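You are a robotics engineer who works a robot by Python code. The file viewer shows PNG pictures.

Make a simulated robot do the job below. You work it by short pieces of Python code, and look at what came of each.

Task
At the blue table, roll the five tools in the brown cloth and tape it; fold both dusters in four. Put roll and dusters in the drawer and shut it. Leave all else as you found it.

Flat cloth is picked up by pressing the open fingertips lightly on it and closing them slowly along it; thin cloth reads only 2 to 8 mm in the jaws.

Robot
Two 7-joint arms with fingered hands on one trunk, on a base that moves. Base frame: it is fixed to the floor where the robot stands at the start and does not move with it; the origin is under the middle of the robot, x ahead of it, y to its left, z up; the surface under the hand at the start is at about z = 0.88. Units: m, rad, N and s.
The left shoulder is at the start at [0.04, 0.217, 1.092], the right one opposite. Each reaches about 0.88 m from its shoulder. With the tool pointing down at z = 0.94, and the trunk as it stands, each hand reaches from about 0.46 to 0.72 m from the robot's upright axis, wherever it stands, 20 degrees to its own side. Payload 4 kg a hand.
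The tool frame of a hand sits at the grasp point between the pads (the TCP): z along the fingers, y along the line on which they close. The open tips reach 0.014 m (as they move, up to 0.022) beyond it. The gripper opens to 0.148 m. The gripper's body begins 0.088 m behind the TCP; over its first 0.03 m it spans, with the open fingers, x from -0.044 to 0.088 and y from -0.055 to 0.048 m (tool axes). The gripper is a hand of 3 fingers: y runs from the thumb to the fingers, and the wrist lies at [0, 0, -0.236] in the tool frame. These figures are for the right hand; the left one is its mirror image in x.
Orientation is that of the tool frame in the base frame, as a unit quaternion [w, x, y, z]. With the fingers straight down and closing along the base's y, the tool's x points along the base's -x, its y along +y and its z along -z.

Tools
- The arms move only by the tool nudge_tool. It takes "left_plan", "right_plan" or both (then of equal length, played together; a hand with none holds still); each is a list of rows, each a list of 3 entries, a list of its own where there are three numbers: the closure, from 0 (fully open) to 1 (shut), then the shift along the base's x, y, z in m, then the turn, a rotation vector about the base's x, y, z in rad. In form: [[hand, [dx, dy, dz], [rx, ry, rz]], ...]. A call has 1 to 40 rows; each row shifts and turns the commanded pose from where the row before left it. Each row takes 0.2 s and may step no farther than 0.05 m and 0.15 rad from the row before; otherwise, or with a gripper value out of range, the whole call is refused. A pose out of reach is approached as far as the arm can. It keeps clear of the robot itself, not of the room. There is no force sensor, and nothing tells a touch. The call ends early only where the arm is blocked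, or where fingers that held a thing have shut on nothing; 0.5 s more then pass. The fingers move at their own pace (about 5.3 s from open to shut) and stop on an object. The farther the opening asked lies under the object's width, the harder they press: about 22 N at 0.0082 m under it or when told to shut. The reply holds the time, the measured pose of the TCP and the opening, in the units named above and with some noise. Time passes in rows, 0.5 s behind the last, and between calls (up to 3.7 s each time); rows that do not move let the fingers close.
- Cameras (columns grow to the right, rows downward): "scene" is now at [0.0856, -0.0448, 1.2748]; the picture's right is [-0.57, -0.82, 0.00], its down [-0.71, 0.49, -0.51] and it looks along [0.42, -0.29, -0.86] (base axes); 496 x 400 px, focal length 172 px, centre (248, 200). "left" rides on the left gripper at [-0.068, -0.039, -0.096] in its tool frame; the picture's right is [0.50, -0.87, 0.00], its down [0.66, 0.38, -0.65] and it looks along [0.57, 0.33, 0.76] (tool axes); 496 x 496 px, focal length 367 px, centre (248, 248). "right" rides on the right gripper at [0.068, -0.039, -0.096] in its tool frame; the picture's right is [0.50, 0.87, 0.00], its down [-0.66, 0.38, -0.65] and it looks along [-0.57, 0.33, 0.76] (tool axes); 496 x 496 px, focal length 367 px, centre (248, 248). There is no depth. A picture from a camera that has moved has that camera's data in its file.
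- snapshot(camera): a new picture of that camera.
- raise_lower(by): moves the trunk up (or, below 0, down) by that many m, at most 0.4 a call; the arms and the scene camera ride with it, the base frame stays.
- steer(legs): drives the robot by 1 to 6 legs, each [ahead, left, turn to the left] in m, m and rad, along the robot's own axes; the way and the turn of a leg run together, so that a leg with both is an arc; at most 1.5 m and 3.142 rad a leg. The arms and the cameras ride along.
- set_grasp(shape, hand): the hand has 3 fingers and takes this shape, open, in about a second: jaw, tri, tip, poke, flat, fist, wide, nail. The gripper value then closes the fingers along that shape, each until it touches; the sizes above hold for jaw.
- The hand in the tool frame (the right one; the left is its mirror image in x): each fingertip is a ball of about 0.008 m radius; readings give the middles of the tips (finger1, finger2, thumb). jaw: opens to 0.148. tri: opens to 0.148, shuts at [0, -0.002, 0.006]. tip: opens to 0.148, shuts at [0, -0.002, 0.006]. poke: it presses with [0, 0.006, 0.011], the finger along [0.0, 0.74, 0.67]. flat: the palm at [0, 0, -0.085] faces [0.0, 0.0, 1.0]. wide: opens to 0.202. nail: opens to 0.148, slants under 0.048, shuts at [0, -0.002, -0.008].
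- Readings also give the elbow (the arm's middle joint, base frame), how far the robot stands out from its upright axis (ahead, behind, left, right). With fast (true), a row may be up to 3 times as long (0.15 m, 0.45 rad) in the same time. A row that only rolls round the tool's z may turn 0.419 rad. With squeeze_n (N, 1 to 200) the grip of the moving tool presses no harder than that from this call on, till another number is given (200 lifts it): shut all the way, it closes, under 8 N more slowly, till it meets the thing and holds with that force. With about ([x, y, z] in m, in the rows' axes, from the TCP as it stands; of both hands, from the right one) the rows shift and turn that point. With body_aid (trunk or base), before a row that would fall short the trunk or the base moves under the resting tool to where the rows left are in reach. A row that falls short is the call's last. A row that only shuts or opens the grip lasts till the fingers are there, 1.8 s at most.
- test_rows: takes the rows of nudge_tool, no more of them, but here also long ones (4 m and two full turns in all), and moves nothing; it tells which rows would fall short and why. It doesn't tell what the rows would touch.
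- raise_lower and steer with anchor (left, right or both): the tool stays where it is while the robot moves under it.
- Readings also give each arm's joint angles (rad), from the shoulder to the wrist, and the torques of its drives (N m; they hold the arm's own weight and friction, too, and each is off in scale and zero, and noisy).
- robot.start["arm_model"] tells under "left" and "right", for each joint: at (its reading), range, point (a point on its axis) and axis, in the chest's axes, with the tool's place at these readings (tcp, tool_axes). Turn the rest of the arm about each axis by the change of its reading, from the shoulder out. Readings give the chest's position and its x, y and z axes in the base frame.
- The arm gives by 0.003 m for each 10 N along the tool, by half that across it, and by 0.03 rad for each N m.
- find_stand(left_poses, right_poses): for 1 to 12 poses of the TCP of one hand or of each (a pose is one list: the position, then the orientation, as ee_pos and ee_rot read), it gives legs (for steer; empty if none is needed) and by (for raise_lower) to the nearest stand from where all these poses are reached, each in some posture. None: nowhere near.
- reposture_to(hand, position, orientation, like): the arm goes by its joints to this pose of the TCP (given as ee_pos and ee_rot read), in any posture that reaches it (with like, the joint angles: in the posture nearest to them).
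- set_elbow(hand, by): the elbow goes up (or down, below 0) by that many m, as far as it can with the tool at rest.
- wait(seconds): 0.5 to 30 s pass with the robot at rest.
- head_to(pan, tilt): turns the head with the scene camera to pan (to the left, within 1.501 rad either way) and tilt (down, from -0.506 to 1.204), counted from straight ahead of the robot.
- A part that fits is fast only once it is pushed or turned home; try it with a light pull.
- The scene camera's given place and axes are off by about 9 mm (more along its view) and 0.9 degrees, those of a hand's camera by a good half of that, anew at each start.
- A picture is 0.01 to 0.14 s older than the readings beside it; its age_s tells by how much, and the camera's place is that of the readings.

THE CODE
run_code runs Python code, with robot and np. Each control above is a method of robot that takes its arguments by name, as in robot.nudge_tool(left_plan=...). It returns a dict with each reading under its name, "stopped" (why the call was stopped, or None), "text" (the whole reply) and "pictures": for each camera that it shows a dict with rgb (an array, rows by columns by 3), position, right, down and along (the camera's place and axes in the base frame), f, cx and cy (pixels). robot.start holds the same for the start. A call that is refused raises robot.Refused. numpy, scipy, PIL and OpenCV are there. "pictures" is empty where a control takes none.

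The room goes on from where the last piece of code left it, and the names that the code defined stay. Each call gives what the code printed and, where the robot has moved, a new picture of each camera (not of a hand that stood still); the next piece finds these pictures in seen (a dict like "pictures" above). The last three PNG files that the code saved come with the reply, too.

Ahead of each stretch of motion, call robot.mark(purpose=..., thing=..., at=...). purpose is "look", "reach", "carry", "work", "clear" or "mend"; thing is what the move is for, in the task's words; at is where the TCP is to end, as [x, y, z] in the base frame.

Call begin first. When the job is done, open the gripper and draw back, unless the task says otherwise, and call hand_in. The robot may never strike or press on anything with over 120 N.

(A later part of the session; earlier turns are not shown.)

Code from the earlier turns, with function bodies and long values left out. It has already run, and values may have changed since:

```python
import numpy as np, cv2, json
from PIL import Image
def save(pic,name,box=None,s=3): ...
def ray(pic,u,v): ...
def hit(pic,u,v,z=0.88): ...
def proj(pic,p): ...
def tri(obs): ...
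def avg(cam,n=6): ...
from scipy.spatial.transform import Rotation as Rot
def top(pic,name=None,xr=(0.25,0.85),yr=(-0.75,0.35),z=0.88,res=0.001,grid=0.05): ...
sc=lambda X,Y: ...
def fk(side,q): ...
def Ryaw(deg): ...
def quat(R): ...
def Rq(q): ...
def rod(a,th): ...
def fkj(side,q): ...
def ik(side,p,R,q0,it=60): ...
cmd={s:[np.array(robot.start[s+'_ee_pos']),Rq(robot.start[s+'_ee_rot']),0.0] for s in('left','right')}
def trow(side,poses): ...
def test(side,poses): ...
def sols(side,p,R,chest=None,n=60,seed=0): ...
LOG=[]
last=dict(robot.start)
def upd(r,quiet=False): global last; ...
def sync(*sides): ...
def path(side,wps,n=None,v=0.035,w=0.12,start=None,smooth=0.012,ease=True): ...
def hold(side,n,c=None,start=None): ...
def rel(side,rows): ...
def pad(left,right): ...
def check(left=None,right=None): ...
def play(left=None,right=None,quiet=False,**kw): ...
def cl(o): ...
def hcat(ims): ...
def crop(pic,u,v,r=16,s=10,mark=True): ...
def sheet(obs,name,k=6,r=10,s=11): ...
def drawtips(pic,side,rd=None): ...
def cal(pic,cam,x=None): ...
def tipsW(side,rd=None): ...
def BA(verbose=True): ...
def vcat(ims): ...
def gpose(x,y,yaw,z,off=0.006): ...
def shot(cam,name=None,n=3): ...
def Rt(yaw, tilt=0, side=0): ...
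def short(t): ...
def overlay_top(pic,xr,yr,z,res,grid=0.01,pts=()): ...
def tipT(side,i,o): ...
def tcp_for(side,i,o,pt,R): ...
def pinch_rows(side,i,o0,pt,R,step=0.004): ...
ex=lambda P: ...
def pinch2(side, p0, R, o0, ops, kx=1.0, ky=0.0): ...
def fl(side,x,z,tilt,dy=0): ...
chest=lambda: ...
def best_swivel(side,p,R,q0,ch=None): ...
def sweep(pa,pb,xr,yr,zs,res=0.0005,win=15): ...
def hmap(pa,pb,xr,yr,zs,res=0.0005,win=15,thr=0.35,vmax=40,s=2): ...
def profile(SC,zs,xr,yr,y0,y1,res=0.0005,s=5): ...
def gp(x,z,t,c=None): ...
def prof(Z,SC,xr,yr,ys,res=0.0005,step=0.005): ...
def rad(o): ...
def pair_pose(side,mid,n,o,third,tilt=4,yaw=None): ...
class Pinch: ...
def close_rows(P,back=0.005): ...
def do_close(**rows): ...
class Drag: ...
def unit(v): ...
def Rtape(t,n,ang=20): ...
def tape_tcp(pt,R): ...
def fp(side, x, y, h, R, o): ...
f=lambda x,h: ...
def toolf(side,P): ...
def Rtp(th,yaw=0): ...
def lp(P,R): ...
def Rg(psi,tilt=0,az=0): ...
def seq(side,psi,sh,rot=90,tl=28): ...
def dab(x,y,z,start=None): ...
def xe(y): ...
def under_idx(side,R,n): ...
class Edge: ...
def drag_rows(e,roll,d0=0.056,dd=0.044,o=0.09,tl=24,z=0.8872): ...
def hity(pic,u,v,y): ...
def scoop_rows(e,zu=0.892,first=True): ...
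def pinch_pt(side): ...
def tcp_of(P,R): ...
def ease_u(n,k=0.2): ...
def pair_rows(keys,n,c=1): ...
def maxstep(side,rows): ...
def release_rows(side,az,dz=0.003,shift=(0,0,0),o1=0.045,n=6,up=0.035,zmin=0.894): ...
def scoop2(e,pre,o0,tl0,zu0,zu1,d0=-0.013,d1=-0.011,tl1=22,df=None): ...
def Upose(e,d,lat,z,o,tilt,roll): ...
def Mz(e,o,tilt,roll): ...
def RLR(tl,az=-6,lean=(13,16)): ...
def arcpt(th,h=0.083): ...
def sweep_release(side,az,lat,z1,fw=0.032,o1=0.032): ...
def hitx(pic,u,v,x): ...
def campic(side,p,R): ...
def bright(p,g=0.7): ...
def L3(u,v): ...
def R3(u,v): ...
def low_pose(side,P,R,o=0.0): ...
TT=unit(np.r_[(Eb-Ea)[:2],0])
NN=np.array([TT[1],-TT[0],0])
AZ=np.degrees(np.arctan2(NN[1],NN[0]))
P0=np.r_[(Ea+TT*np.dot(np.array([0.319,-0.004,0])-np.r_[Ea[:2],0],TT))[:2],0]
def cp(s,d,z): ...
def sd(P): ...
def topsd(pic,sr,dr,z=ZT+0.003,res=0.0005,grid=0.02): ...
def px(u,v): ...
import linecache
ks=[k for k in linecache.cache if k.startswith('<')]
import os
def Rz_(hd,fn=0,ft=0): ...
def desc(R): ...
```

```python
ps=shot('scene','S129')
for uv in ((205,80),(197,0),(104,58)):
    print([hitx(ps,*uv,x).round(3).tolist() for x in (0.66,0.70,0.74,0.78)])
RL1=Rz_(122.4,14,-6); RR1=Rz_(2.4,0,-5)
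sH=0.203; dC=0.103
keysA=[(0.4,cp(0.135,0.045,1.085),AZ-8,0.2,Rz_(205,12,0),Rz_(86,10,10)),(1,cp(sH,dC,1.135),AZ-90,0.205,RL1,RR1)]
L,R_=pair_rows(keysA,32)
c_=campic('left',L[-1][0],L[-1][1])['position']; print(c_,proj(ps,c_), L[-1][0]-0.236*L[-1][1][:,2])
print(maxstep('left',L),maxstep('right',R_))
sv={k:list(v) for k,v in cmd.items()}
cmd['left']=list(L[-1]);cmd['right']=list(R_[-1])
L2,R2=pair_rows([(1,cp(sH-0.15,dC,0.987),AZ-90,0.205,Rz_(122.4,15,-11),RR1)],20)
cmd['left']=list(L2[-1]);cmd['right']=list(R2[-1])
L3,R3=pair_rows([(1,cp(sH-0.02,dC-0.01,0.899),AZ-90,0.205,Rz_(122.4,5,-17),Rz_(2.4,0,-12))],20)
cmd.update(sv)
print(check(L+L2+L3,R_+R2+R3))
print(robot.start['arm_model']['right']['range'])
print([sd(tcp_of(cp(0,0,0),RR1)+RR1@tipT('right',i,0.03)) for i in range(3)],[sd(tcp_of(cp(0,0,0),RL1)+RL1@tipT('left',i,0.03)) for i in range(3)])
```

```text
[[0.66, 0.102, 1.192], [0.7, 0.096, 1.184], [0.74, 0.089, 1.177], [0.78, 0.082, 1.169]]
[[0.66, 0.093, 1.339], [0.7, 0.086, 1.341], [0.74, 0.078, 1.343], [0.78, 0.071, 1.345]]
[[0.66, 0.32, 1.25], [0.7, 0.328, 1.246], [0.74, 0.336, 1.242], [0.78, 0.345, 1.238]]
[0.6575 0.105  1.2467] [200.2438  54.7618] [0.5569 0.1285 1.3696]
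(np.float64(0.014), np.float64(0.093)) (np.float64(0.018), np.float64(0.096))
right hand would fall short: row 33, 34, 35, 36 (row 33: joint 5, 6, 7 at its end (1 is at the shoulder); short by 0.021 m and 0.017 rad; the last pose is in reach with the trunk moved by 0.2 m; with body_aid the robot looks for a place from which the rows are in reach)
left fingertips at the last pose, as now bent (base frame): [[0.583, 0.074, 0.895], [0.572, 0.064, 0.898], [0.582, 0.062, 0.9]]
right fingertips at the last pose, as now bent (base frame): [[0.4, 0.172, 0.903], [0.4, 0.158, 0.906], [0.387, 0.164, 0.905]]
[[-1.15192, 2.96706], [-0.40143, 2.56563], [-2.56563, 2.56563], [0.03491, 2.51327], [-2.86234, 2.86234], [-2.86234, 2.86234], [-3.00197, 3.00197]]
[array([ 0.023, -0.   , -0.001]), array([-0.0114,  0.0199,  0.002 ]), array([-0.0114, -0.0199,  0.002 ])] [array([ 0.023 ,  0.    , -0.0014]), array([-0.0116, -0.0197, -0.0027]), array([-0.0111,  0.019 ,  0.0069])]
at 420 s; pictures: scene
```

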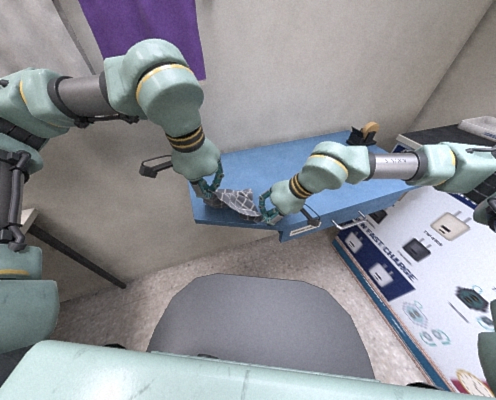

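```python
def chain(segs):
    sv={k:list(v) for k,v in cmd.items()}; out=[]
    for keys,n in segs:
        L,R_=pair_rows(keys,n); out.append((L,R_)); cmd['left']=list(L[-1]);cmd['right']=list(R_[-1])
    cmd.update(sv); return out
def cat(out): return sum([o[0] for o in out],[]),sum([o[1] for o in out],[])
for hd,fn,ft in ((2.4,0,0),(2.4,10,-5),(2.4,-10,-5),(15,0,-10),(25,0,-10),(35,0,-10)):
    RL1=Rz_(120,18,2); RR1=Rz_(hd,fn,0)
    out=chain([([(0.4,cp(0.135,0.045,1.085),AZ-8,0.2,Rz_(205,12,0),Rz_(86,10,10)),(1,cp(sH,dC,1.135),AZ-90,0.205,RL1,RR1)],32),
           ([(1,cp(sH-0.15,dC,0.987),AZ-90,0.205,Rz_(122.4,15,-11),Rz_(hd,fn,ft/2))],20),
           ([(1,cp(sH-0.02,dC-0.01,0.899),AZ-90,0.205,Rz_(122.4,5,-17),Rz_(hd,fn,ft))],20)])
    print(hd,fn,ft,check(*cat(out)).split('\n')[0])
s0=0.10
out=chain([([(0.4,cp(0.135,0.045,1.085),AZ+8,0.2,Rz_(221,12,0),Rz_(102,10,10)),(1,cp(s0,dC,1.135),AZ+90,0.205,Rz_(302.4,0,5),Rz_(182.4,12,6))],32),
           ([(1,cp(s0+0.15,dC,0.987),AZ+90,0.205,Rz_(302.4,0,5),Rz_(182.4,18,14))],20),
           ([(1,cp(s0+0.02,dC-0.01,0.899),AZ+90,0.205,Rz_(302.4,0,12),Rz_(182.4,5,17))],20)])
print('ccw',check(*cat(out)).split('\n')[0])
```

```text
2.4 0 0 right hand would fall short: row 30, 31, 32, 33, 34, 35, 36 (row 30: joint 5, 6, 7 at its end (1 is at the shoulder); short by 0.007 m and 0.0 rad; the last pose is in reach with the trunk moved by 0.2 m; with body_aid the robot looks for a place from which the rows are in reach)
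2.4 10 -5 right hand would fall short: row 21, 22, 23, 24, 25, 26, 27, 28, 29, 30, 31, 32, 33, 34, 35, 36 (row 21: joint 6, 7 at its end (1 is at the shoulder); short by 0.009 m and 0.0 rad; the last pose is in reach with the trunk moved by 0.2 m; with body_aid the robot looks for a place from which the rows are in reach)
2.4 -10 -5 left hand would fall short: row 15 (row 15: the arm would meet the other arm; short by 0.004 m and 0.052 rad; another posture of the arm reaches the last pose; with body_aid the robot looks for a place from which the rows are in reach)
15 0 -10 every row is in reach
25 0 -10 every row is in reach
35 0 -10 every row is in reach
ccw every row is in reach
at 420 s; pictures: scene
```

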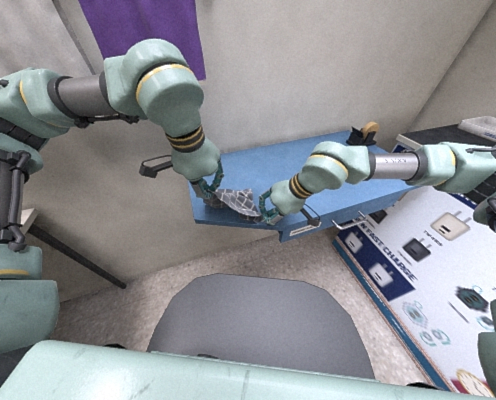

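```python
s0=0.098; dC=0.103
RLh=Rz_(302.4,0,5); RRh=Rz_(182.4,12,6)
L,R_=pair_rows([(0.42,cp(0.125,0.05,1.105),AZ+10,0.198,Rz_(223,12,0),Rz_(104,10,10)),(1,cp(s0,dC,1.14),AZ+90,0.2,RLh,RRh)],32)
print(maxstep('left',L),maxstep('right',R_),check(L,R_))
robot.mark(purpose='work',thing='grey duster',at=R_[-1][0].tolist())
play(L,R_)
robot.wait(seconds=1.0)
ps=shot('scene','S130'); pl=shot('left','L130'); pr=shot('right','R130')
save(bright(ps),'a.png',box=(150,100,350,260),s=5)
save(hcat([bright(pl),bright(pr)]),'b.png',s=2)
```

```text
(np.float64(0.016), np.float64(0.094)) (np.float64(0.02), np.float64(0.093)) every row is in reach
left fingertips at the last pose, as now bent (base frame): [[0.365, 0.072, 1.138], [0.376, 0.083, 1.139], [0.366, 0.085, 1.14]]
right fingertips at the last pose, as now bent (base frame): [[0.54, -0.018, 1.145], [0.54, -0.004, 1.145], [0.554, -0.01, 1.147]]
t=427.2 stopped: None | base [-0.0226, 0.2424, -0.468] chest [-0.0161, 0.2393, 1.0986]
  left [0.3693 0.0801 1.1463] err mm [ 0.4  0.3 -0.7] rot [-0.2  0.1  0. ] open 0.0 q [ 2.09  0.22 -1.37  1.51 -2.12  2.57  2.99]
     tips [[0.366, 0.0716, 1.1361], [0.376, 0.0811, 1.1396], [0.3672, 0.0854, 1.1391]] tau [19.88, 0.74, 3.38, -3.47, 0.06, 0.04, -0.09]
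  right [ 0.5428 -0.0109  1.1475] err mm [-2.   1.4  0.7] rot [-0.   0.1  0.1] open 0.0112 q [ 2.15 -0.12 -1.9   0.59 -1.63  1.97 -0.47]
     tips [[0.5403, -0.0172, 1.1443], [0.5418, -0.0035, 1.1443], [0.5522, -0.0106, 1.1456]] tau [20.11, 3.92, 3.96, -4.01, 0.1, -0.22, 0.06]
at 428 s; pictures: scene, right, left, a.png, b.png
```

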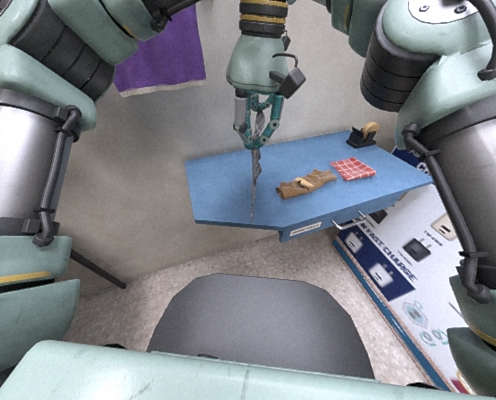

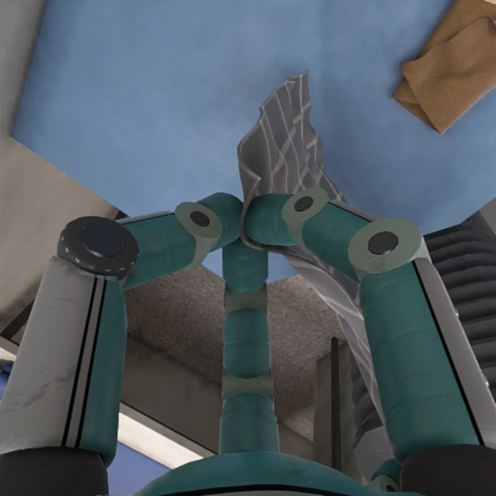

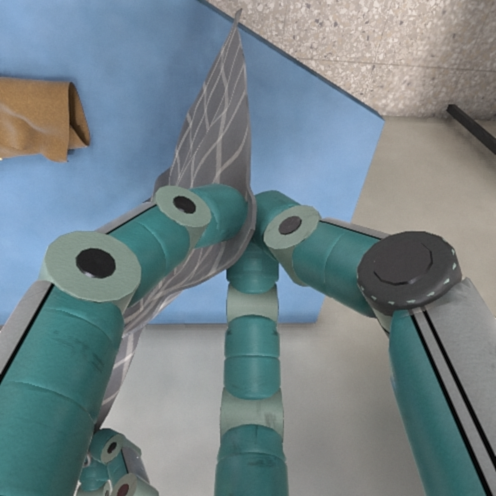

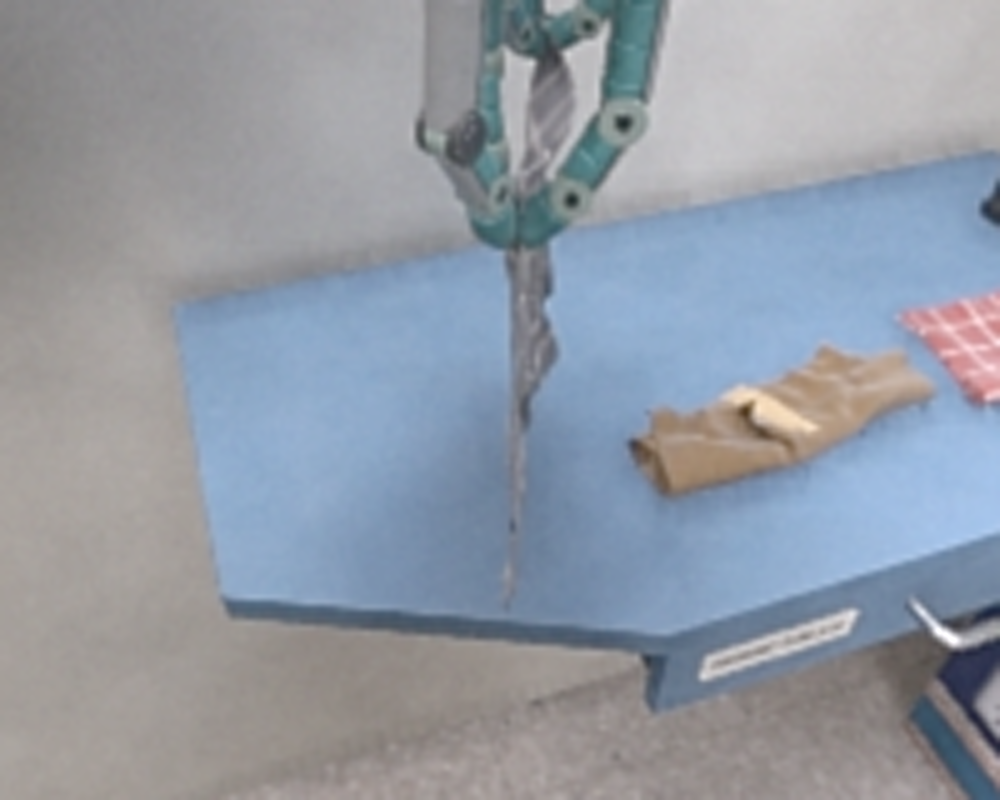

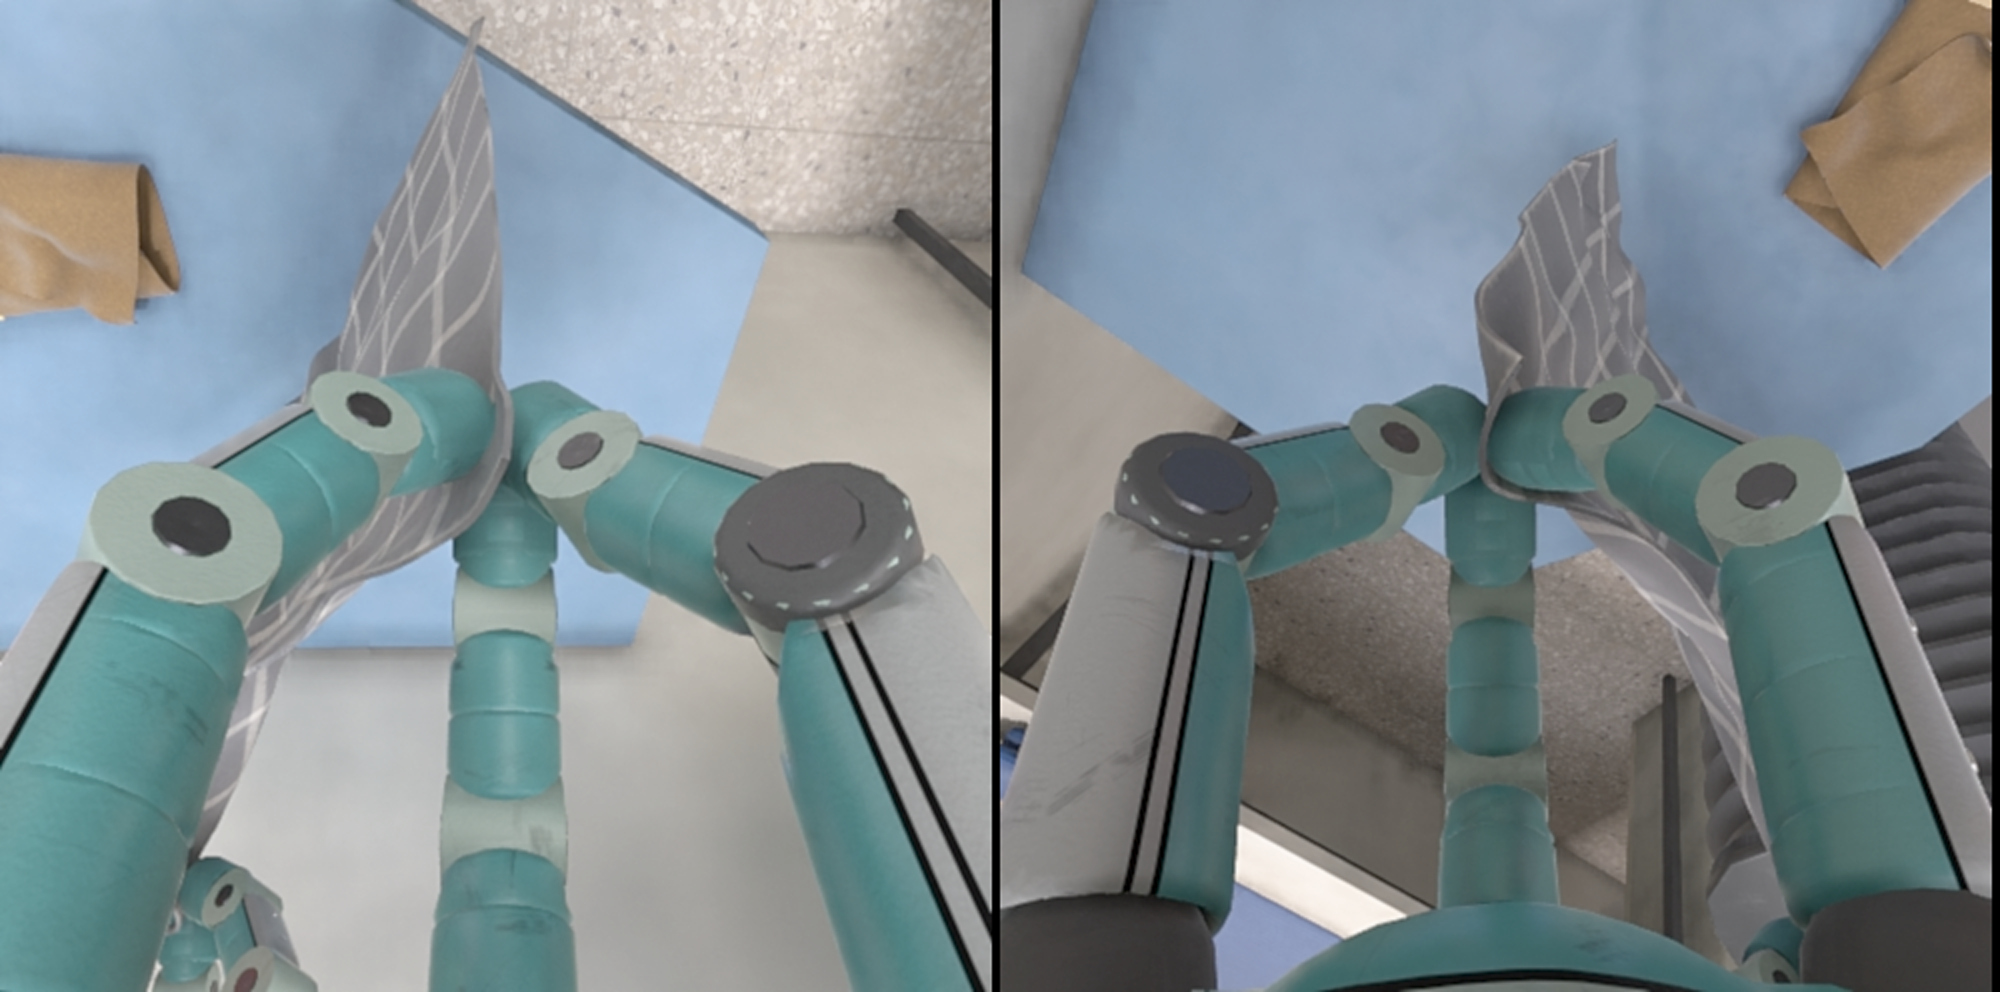

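```python
P,e=tri([(pl,241.5,8.5),(ps,251.4,221.6)]); print('near',sd(P),e)
for z in (0.89,0.90,0.91): print(z,sd(hit(pl,241.5,8.5,z)),sd(hit(pr,308,70.5,z)),proj(ps,hit(pr,308,70.5,z)),proj(pl,hit(pr,308,70.5,z)))
def hits(pic,u,v,s):
    o,d=ray(pic,u,v); return o+d*(s-np.dot(o-P0,TT))/np.dot(d,TT)
def side_view(pic,s,dr=(-0.06,0.26),zr=(0.87,1.17),res=0.0005):
    zs=np.arange(zr[1],zr[0],-res); ds=np.arange(dr[0],dr[1],res); Z,D=np.meshgrid(zs,ds,indexing='ij')
    Pn=P0+s*TT+D[...,None]*NN+Z[...,None]*np.array([0,0,1.]); uv=proj(pic,Pn).astype(np.float32); uv[(Pn-np.array(pic['position']))@np.array(pic['along'])<=0]=-10
    return bright(cv2.remap(pic['rgb'],uv[...,0]-0.5,uv[...,1]-0.5,cv2.INTER_CUBIC))
print(sd(pl['position']),sd(pr['position']),sd(ps['position']))
for uv in ((130,325),(150,300),(190,287),(230,268),(110,405)): print(uv,sd(hits(pl,*uv,s0)))
print(sd(np.mean(tipsW('left'),0)),sd(np.mean(tipsW('right'),0)))
save(bright(pl),'a.png',box=(60,160,300,496),s=3)
```

```text
near [ 0.0927 -0.0254  0.9252] [[-0.2, -0.2], [-0.1, -0.0]]
0.89 [ 0.0975 -0.0213  0.89  ] [0.0813 0.213  0.89  ] [260.1909 177.4329] [128.1218 211.3391]
0.9 [ 0.0962 -0.0225  0.9   ] [0.0803 0.214  0.9   ] [260.585  175.2135] [125.4721 217.0133]
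0.91 [ 0.0949 -0.0237  0.91  ] [0.0793 0.2149 0.91  ] [260.9871 172.9487] [122.728  222.8895]
[ 0.0527 -0.0613  1.2348] [0.0459 0.2488 1.2586] [ 0.0694 -0.3082  1.3051]
(130, 325) [0.098  0.1613 1.0751]
(150, 300) [0.098  0.1174 1.0852]
(190, 287) [0.098  0.0527 1.1263]
(230, 268) [0.098  0.017  1.1461]
(110, 405) [0.098  0.1726 1.1274]
[0.0974 0.0039 1.1383] [0.0989 0.2006 1.1447]
at 428 s; pictures: a.png
```

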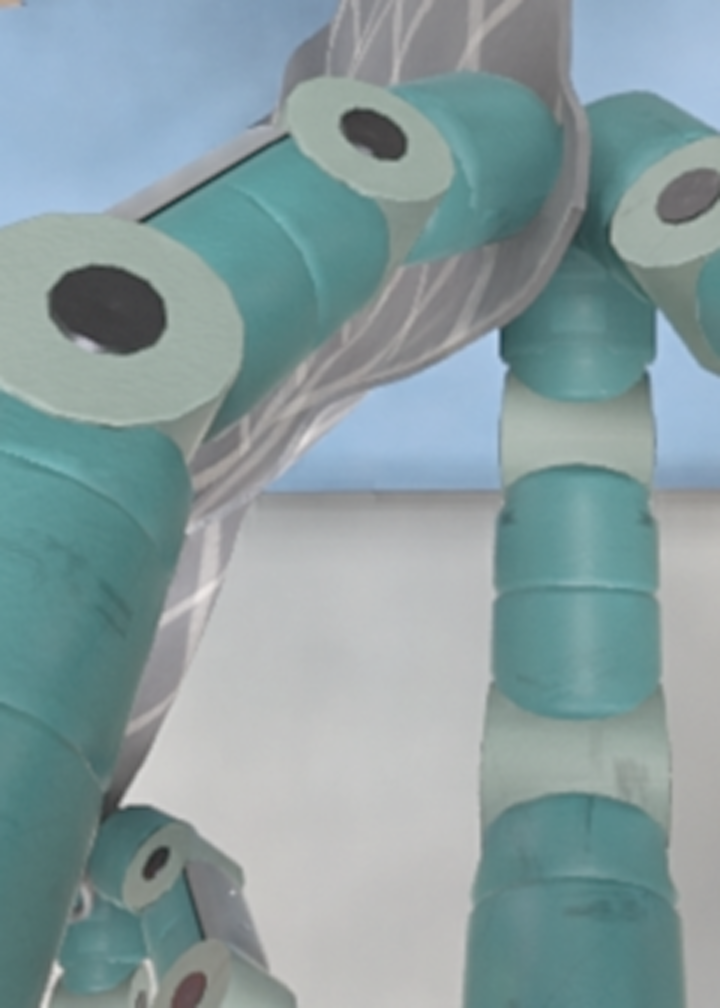

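```python
dC=0.1075; SEP=0.207
RLm=Rz_(300,0,5); RRm=Rz_(182.4,18,14)
L,R_=pair_rows([(0.2,cp(s0+0.012,dC,1.108),AZ+90,SEP,Rz_(301,0,5),Rz_(182.4,13,7)),(0.6,cp(s0+0.08,dC,1.045),AZ+90,SEP,Rz_(300,0,5),Rz_(182.4,15,10)),(1,cp(s0+0.148,dC,0.987),AZ+90,SEP,RLm,RRm)],22)
print(maxstep('left',L),maxstep('right',R_),check(L,R_))
robot.mark(purpose='work',thing='grey duster',at=R_[-1][0].tolist())
play(L,R_)
ps=shot('scene','S131'); pl=shot('left','L131'); pr=shot('right','R131')
save(bright(ps),'a.png',box=(150,100,350,260),s=5)
save(hcat([bright(pl),bright(pr)]),'b.png',s=2)
Image.fromarray(hcat([topsd(q,(0.0,0.29),(-0.05,0.27)) for q in (ps,pl,pr)])).save('c.png')
```

```text
(np.float64(0.014), np.float64(0.007)) (np.float64(0.014), np.float64(0.012)) every row is in reach
left fingertips at the last pose, as now bent (base frame): [[0.435, 0.202, 0.984], [0.446, 0.212, 0.986], [0.436, 0.215, 0.987]]
right fingertips at the last pose, as now bent (base frame): [[0.617, 0.111, 0.991], [0.617, 0.124, 0.992], [0.628, 0.117, 0.994]]
t=434.0 stopped: None | base [-0.0226, 0.2424, -0.468] chest [-0.0154, 0.2407, 1.0988]
  left [0.4384 0.2103 0.9938] err mm [-0.  -0.2 -0.2] rot [ 0.1 -0.1  0. ] open 0.0 q [ 1.73  0.65 -1.33  2.   -2.29  2.46  3.  ]
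     tips [[0.4342, 0.2014, 0.985], [0.4451, 0.2111, 0.9871], [0.4365, 0.2157, 0.9866]] tau [20.39, -1.13, 4.21, -2.46, 0.43, 0.11, 0.01]
  right [0.618  0.1162 0.9946] err mm [-1.5  1.6  1.1] rot [-0.1  0.2 -0.1] open 0.0108 q [ 1.88 -0.27 -1.79  0.73 -1.7   1.46  0.06]
     tips [[0.616, 0.1102, 0.9906], [0.6174, 0.1238, 0.9918], [0.6276, 0.1166, 0.9941]] tau [19.85, 3.26, 4.81, -3.75, -0.4, -0.41, 0.01]
at 434 s; pictures: scene, right, left, a.png, b.png, c.png
```

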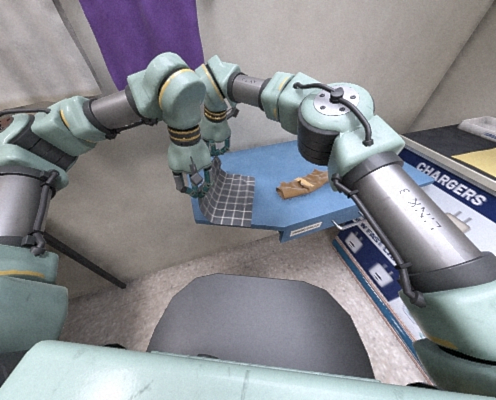

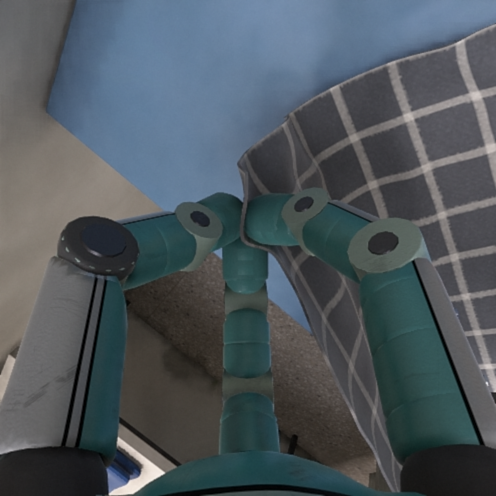

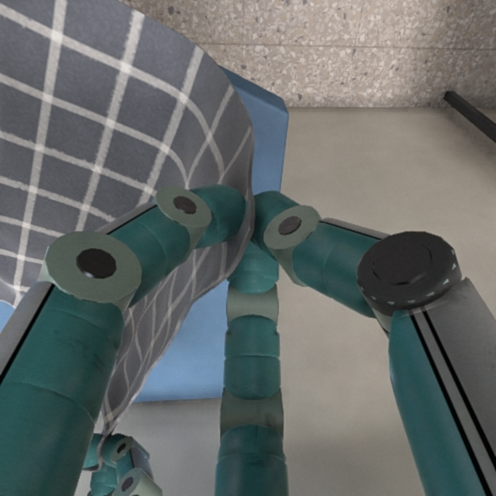

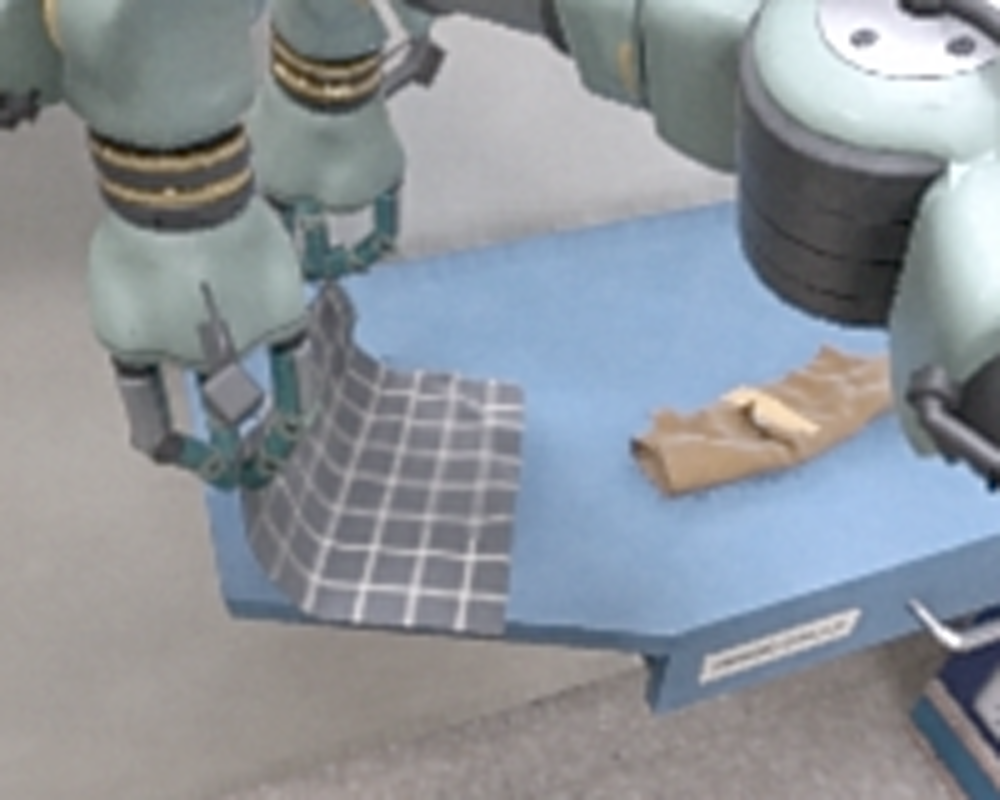

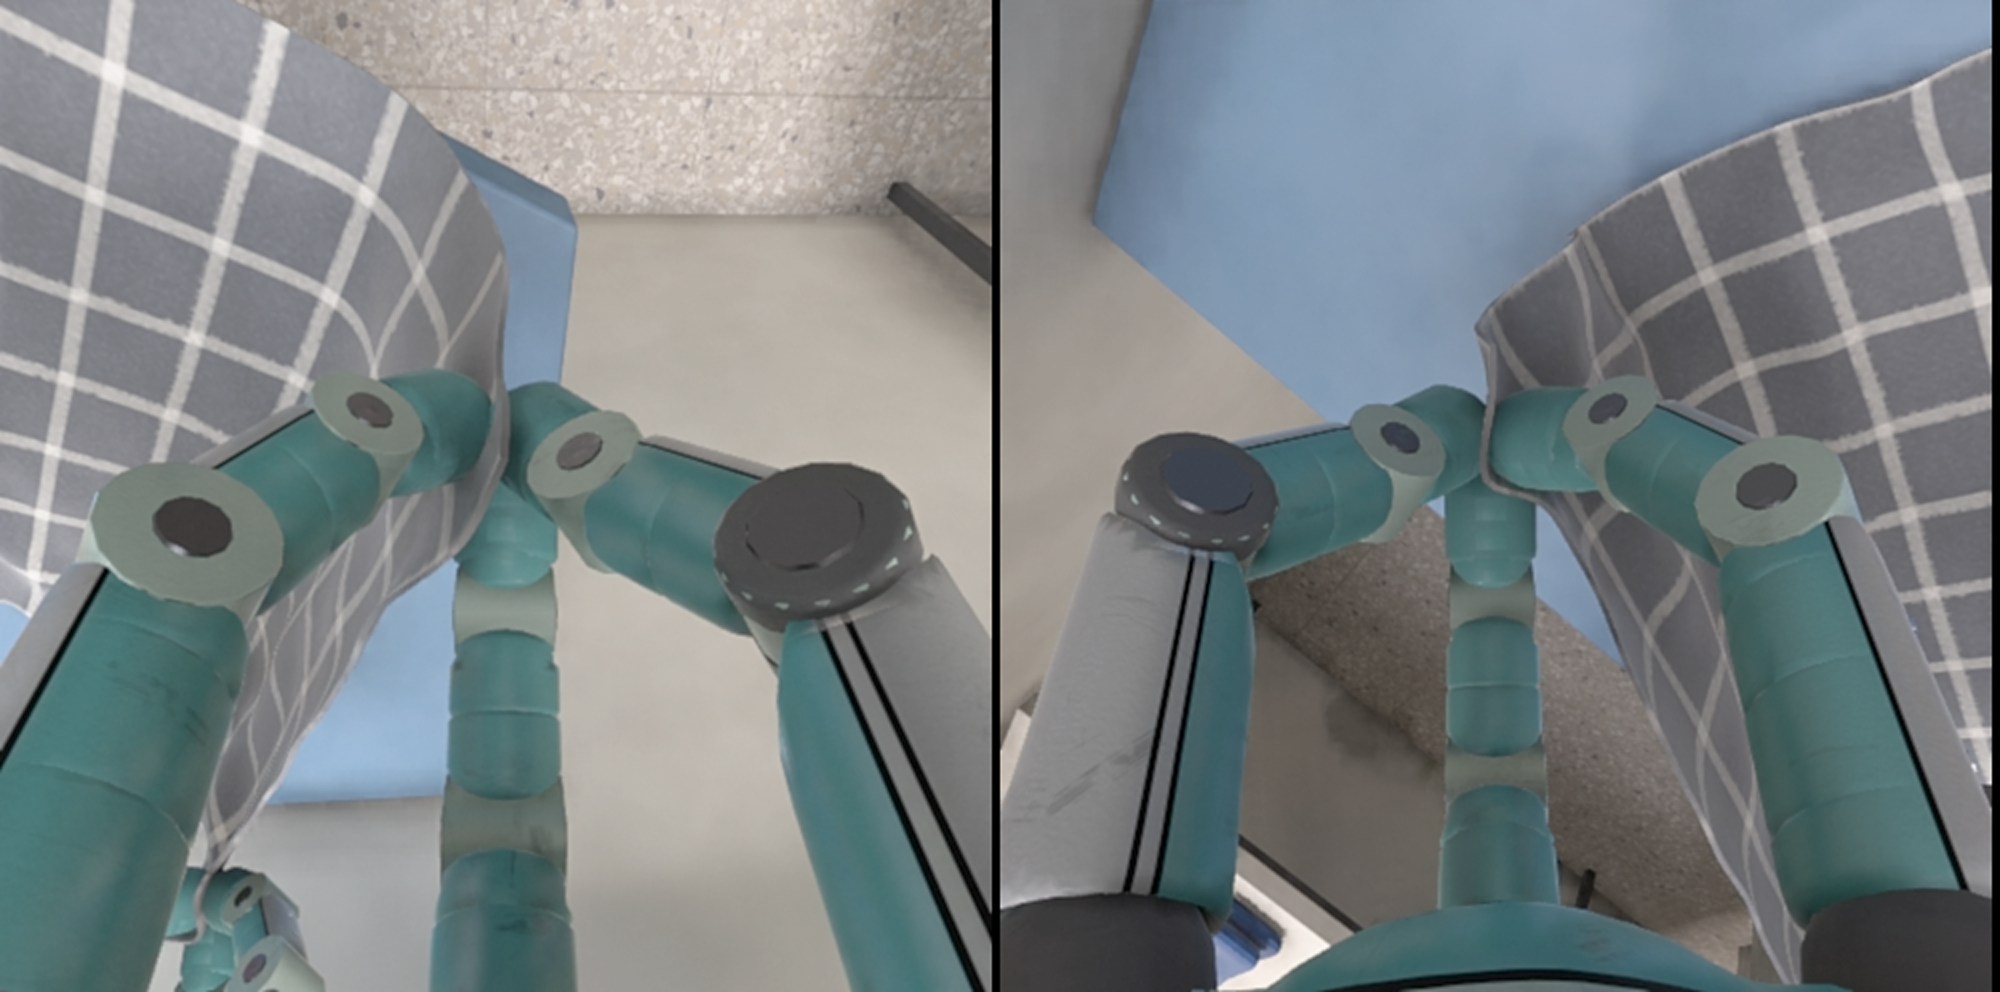

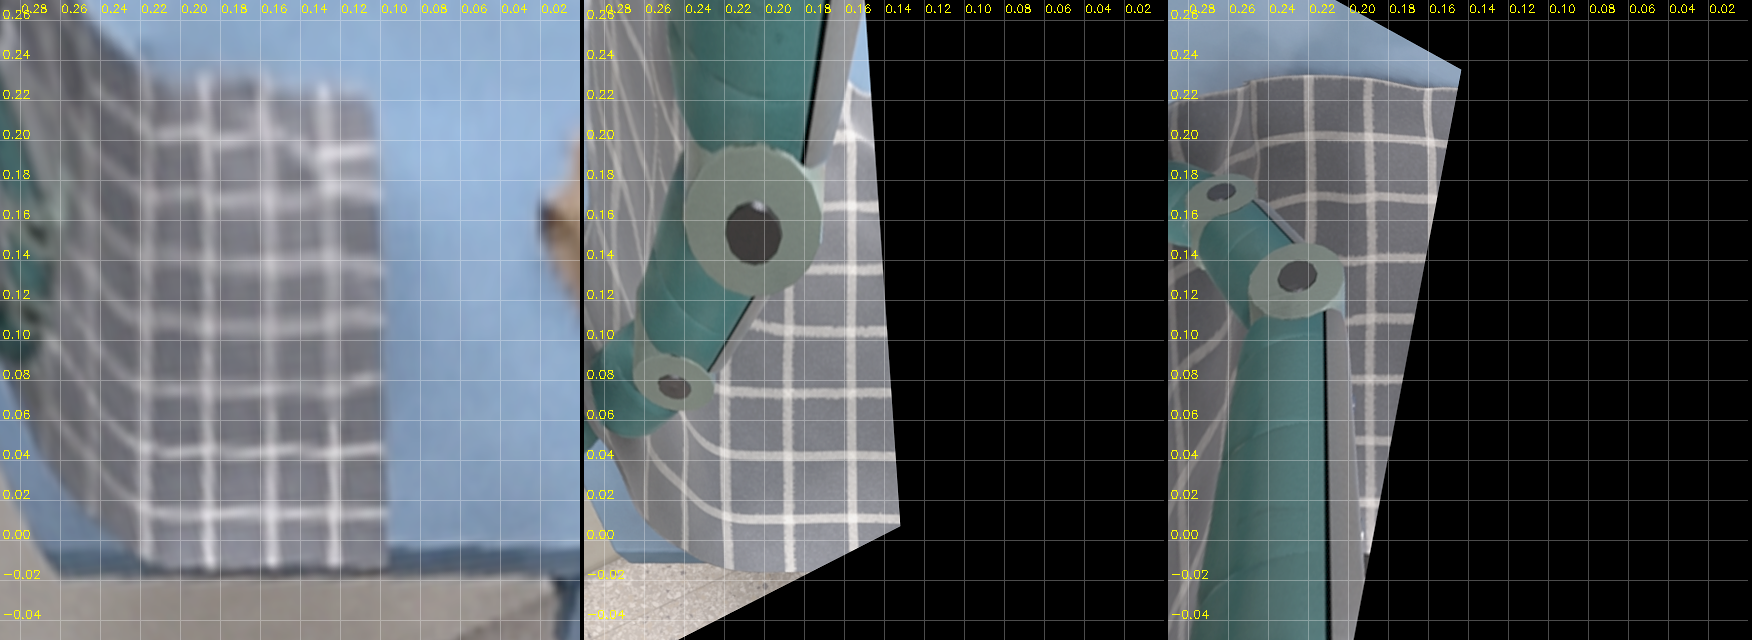

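```python
RLe=Rz_(298,0,12); RRe=Rz_(182.4,6,17)
L,R_=pair_rows([(0.45,cp(0.19,0.105,0.955),AZ+90,SEP,Rz_(299,0,8),Rz_(182.4,12,15)),(1,cp(0.121,0.103,0.902),AZ+90,SEP,RLe,RRe)],20)
print(maxstep('left',L),maxstep('right',R_),check(L,R_))
robot.mark(purpose='work',thing='grey duster',at=R_[-1][0].tolist())
play(L,R_)
ps=shot('scene','S132'); pl=shot('left','L132'); pr=shot('right','R132')
save(bright(ps),'a.png',box=(180,140,310,250),s=8)
save(hcat([bright(pl),bright(pr)]),'b.png',s=2)
Image.fromarray(hcat([topsd(q,(0.03,0.29),(-0.05,0.27)) for q in (ps,pl,pr)])).save('c.png')
```

```text
(np.float64(0.01), np.float64(0.008)) (np.float64(0.01), np.float64(0.015)) every row is in reach
left fingertips at the last pose, as now bent (base frame): [[0.373, 0.094, 0.898], [0.384, 0.103, 0.901], [0.375, 0.107, 0.902]]
right fingertips at the last pose, as now bent (base frame): [[0.555, 0.002, 0.905], [0.555, 0.014, 0.908], [0.567, 0.008, 0.908]]
t=439.3 stopped: None | base [-0.0226, 0.2424, -0.468] chest [-0.0158, 0.2391, 1.0986]
  left [0.3767 0.1009 0.9084] err mm [ 0.6 -0.1 -0.4] rot [-0.4  0.   0.3] open 0.0 q [ 1.49  0.25 -1.33  1.9  -2.71  2.69  3.04]
     tips [[0.3727, 0.0931, 0.8985], [0.3838, 0.1021, 0.9022], [0.3753, 0.1071, 0.9017]] tau [20.71, -1.05, 4.5, -0.16, 0.31, 0.06, 0.0]
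  right [0.5569 0.0066 0.9099] err mm [-1.7  1.7  1.2] rot [-0.2 -0.1  0.2] open 0.0108 q [ 1.74  0.1  -1.78  1.06 -1.64  1.4   0.  ]
     tips [[0.5545, 0.0011, 0.9054], [0.5557, 0.0145, 0.9084], [0.5663, 0.0075, 0.9081]] tau [21.41, 0.51, 6.78, -2.25, 0.02, -0.27, 0.03]
at 439 s; pictures: scene, right, left, a.png, b.png, c.png
```

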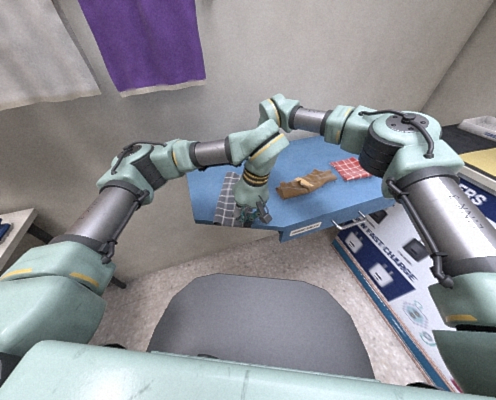

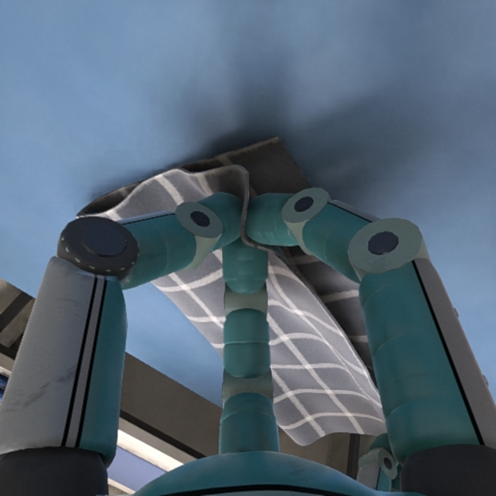

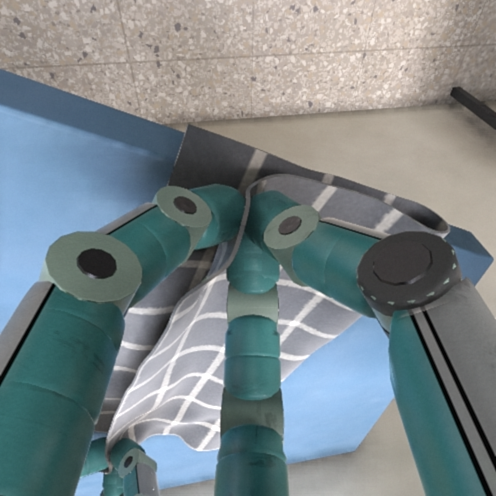

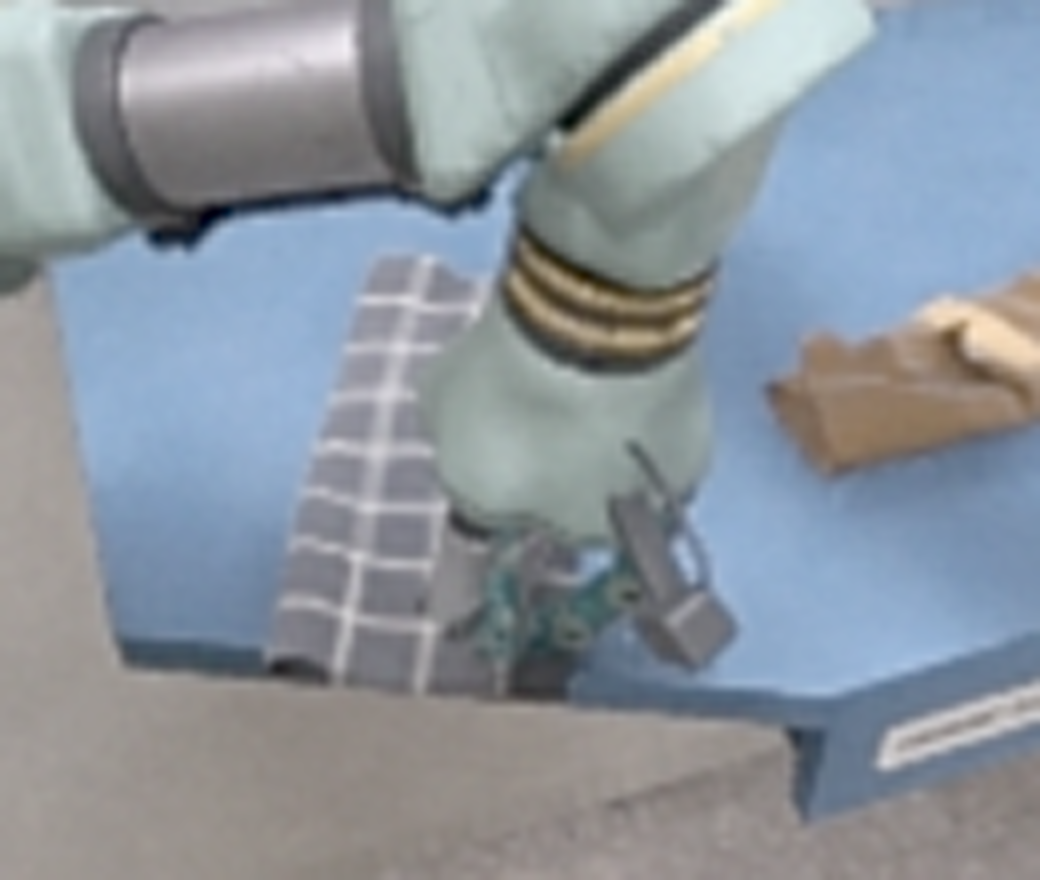

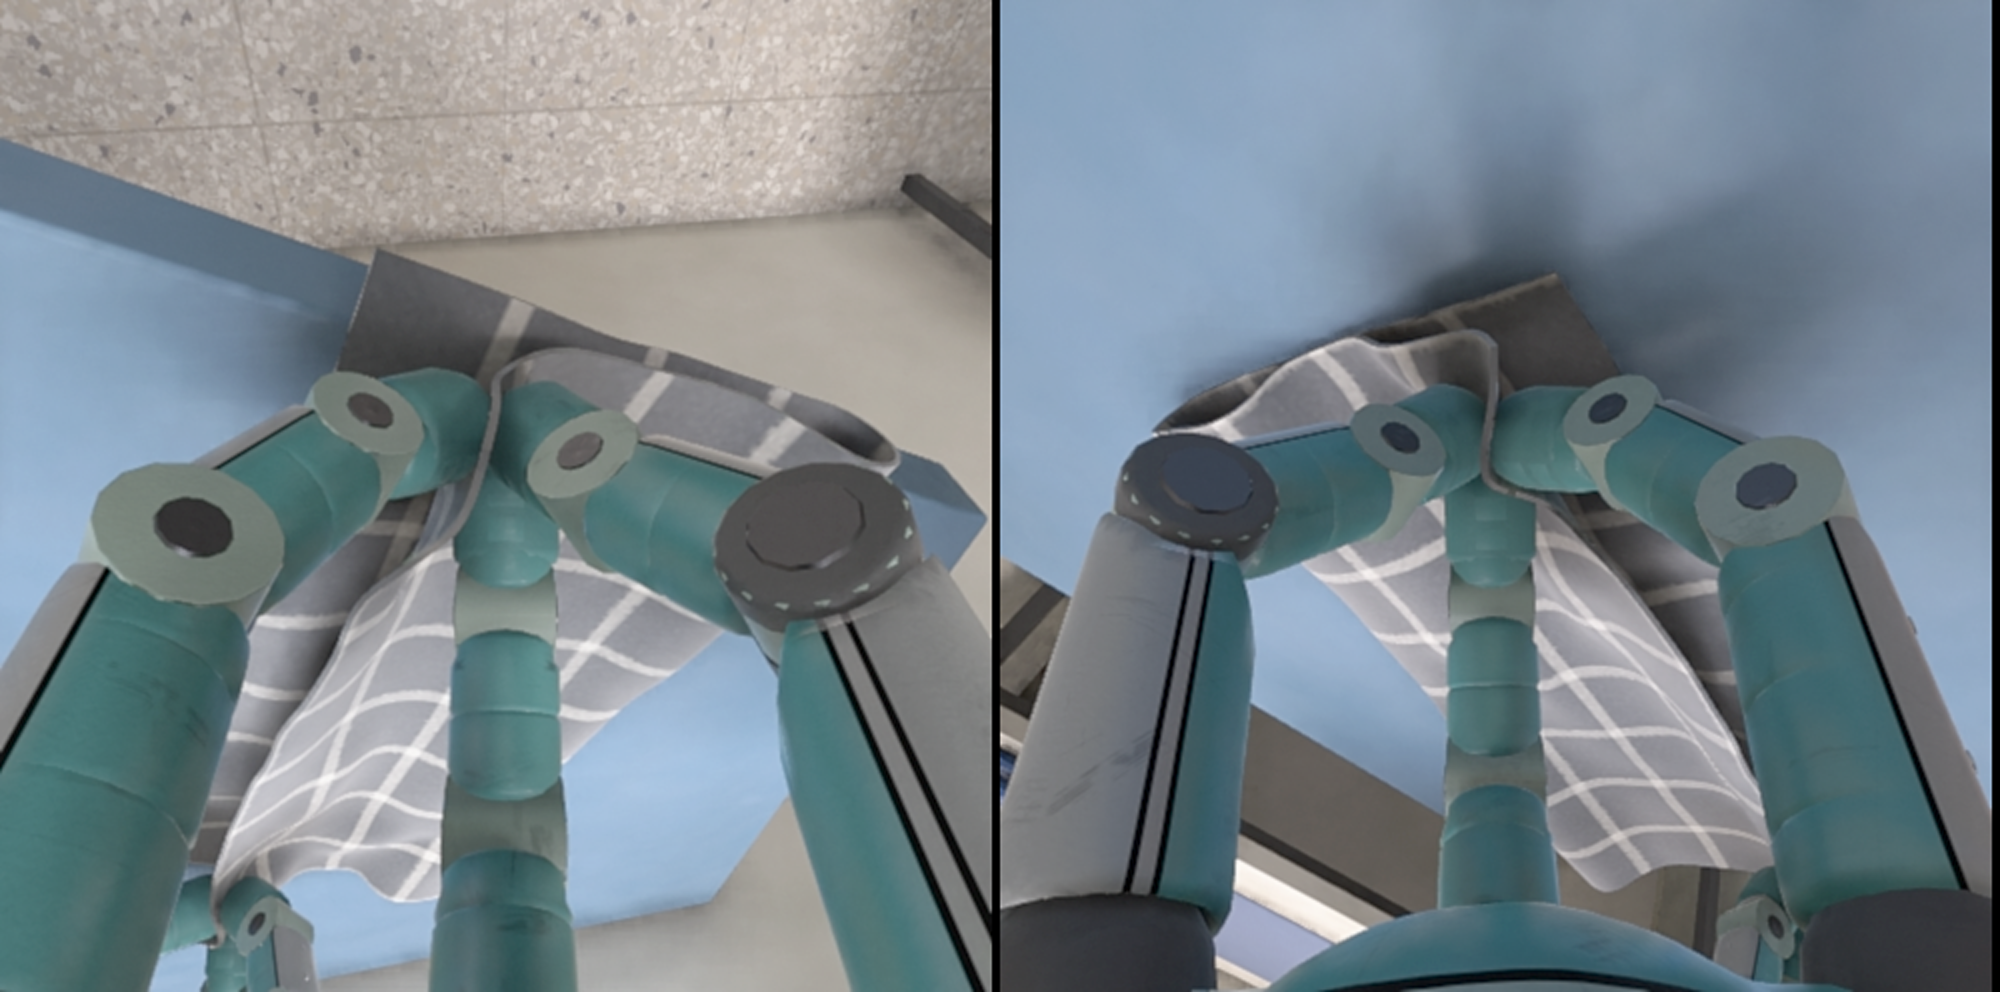

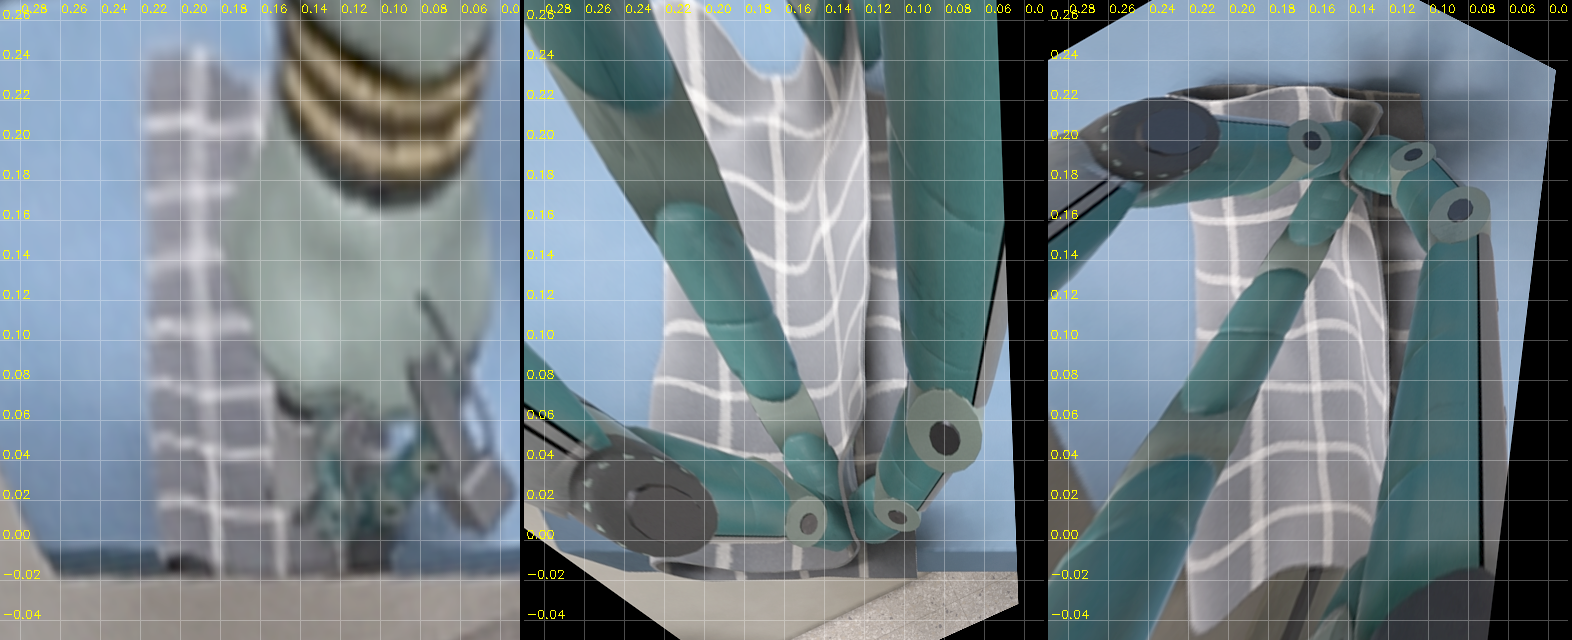

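```python
L=release_rows('left',AZ+90,dz=0.001,shift=-TT*0.002,o1=0.045,up=0.04,zmin=0.8925)
R_=release_rows('right',AZ+90,dz=-0.001,shift=TT*0.0,o1=0.045,up=0.04,zmin=0.8925)
for s_,rows in (('left',L),('right',R_)):
    for r_ in rows[::2]:
        o=0.148*(1-r_[2]); print(s_,[sd(r_[0]+r_[1]@tipT(s_,i,o)).round(3).tolist() for i in range(3)])
print(check(L,R_))
```

```text
left [[0.101, -0.002, 0.9], [0.124, 0.014, 0.904], [0.126, -0.014, 0.905]]
left [[0.094, -0.002, 0.899], [0.121, 0.016, 0.904], [0.124, -0.017, 0.905]]
left [[0.084, -0.003, 0.896], [0.121, 0.023, 0.904], [0.124, -0.023, 0.905]]
left [[0.072, -0.004, 0.902], [0.121, 0.031, 0.912], [0.126, -0.031, 0.913]]
left [[0.067, -0.004, 0.927], [0.116, 0.031, 0.937], [0.121, -0.031, 0.938]]
right [[0.104, 0.207, 0.897], [0.127, 0.192, 0.903], [0.126, 0.22, 0.906]]
right [[0.097, 0.207, 0.895], [0.125, 0.19, 0.901], [0.124, 0.223, 0.905]]
right [[0.086, 0.207, 0.892], [0.125, 0.183, 0.902], [0.124, 0.229, 0.906]]
right [[0.074, 0.207, 0.898], [0.126, 0.176, 0.911], [0.125, 0.237, 0.917]]
right [[0.07, 0.207, 0.924], [0.121, 0.176, 0.936], [0.12, 0.237, 0.942]]
every row is in reach
left fingertips at the last pose, as now bent (base frame): [[0.362, 0.076, 0.937], [0.373, 0.084, 0.94], [0.364, 0.089, 0.941]]
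right fingertips at the last pose, as now bent (base frame): [[0.547, -0.015, 0.944], [0.547, -0.002, 0.947], [0.558, -0.009, 0.947]]
at 439 s; pictures: scene
```

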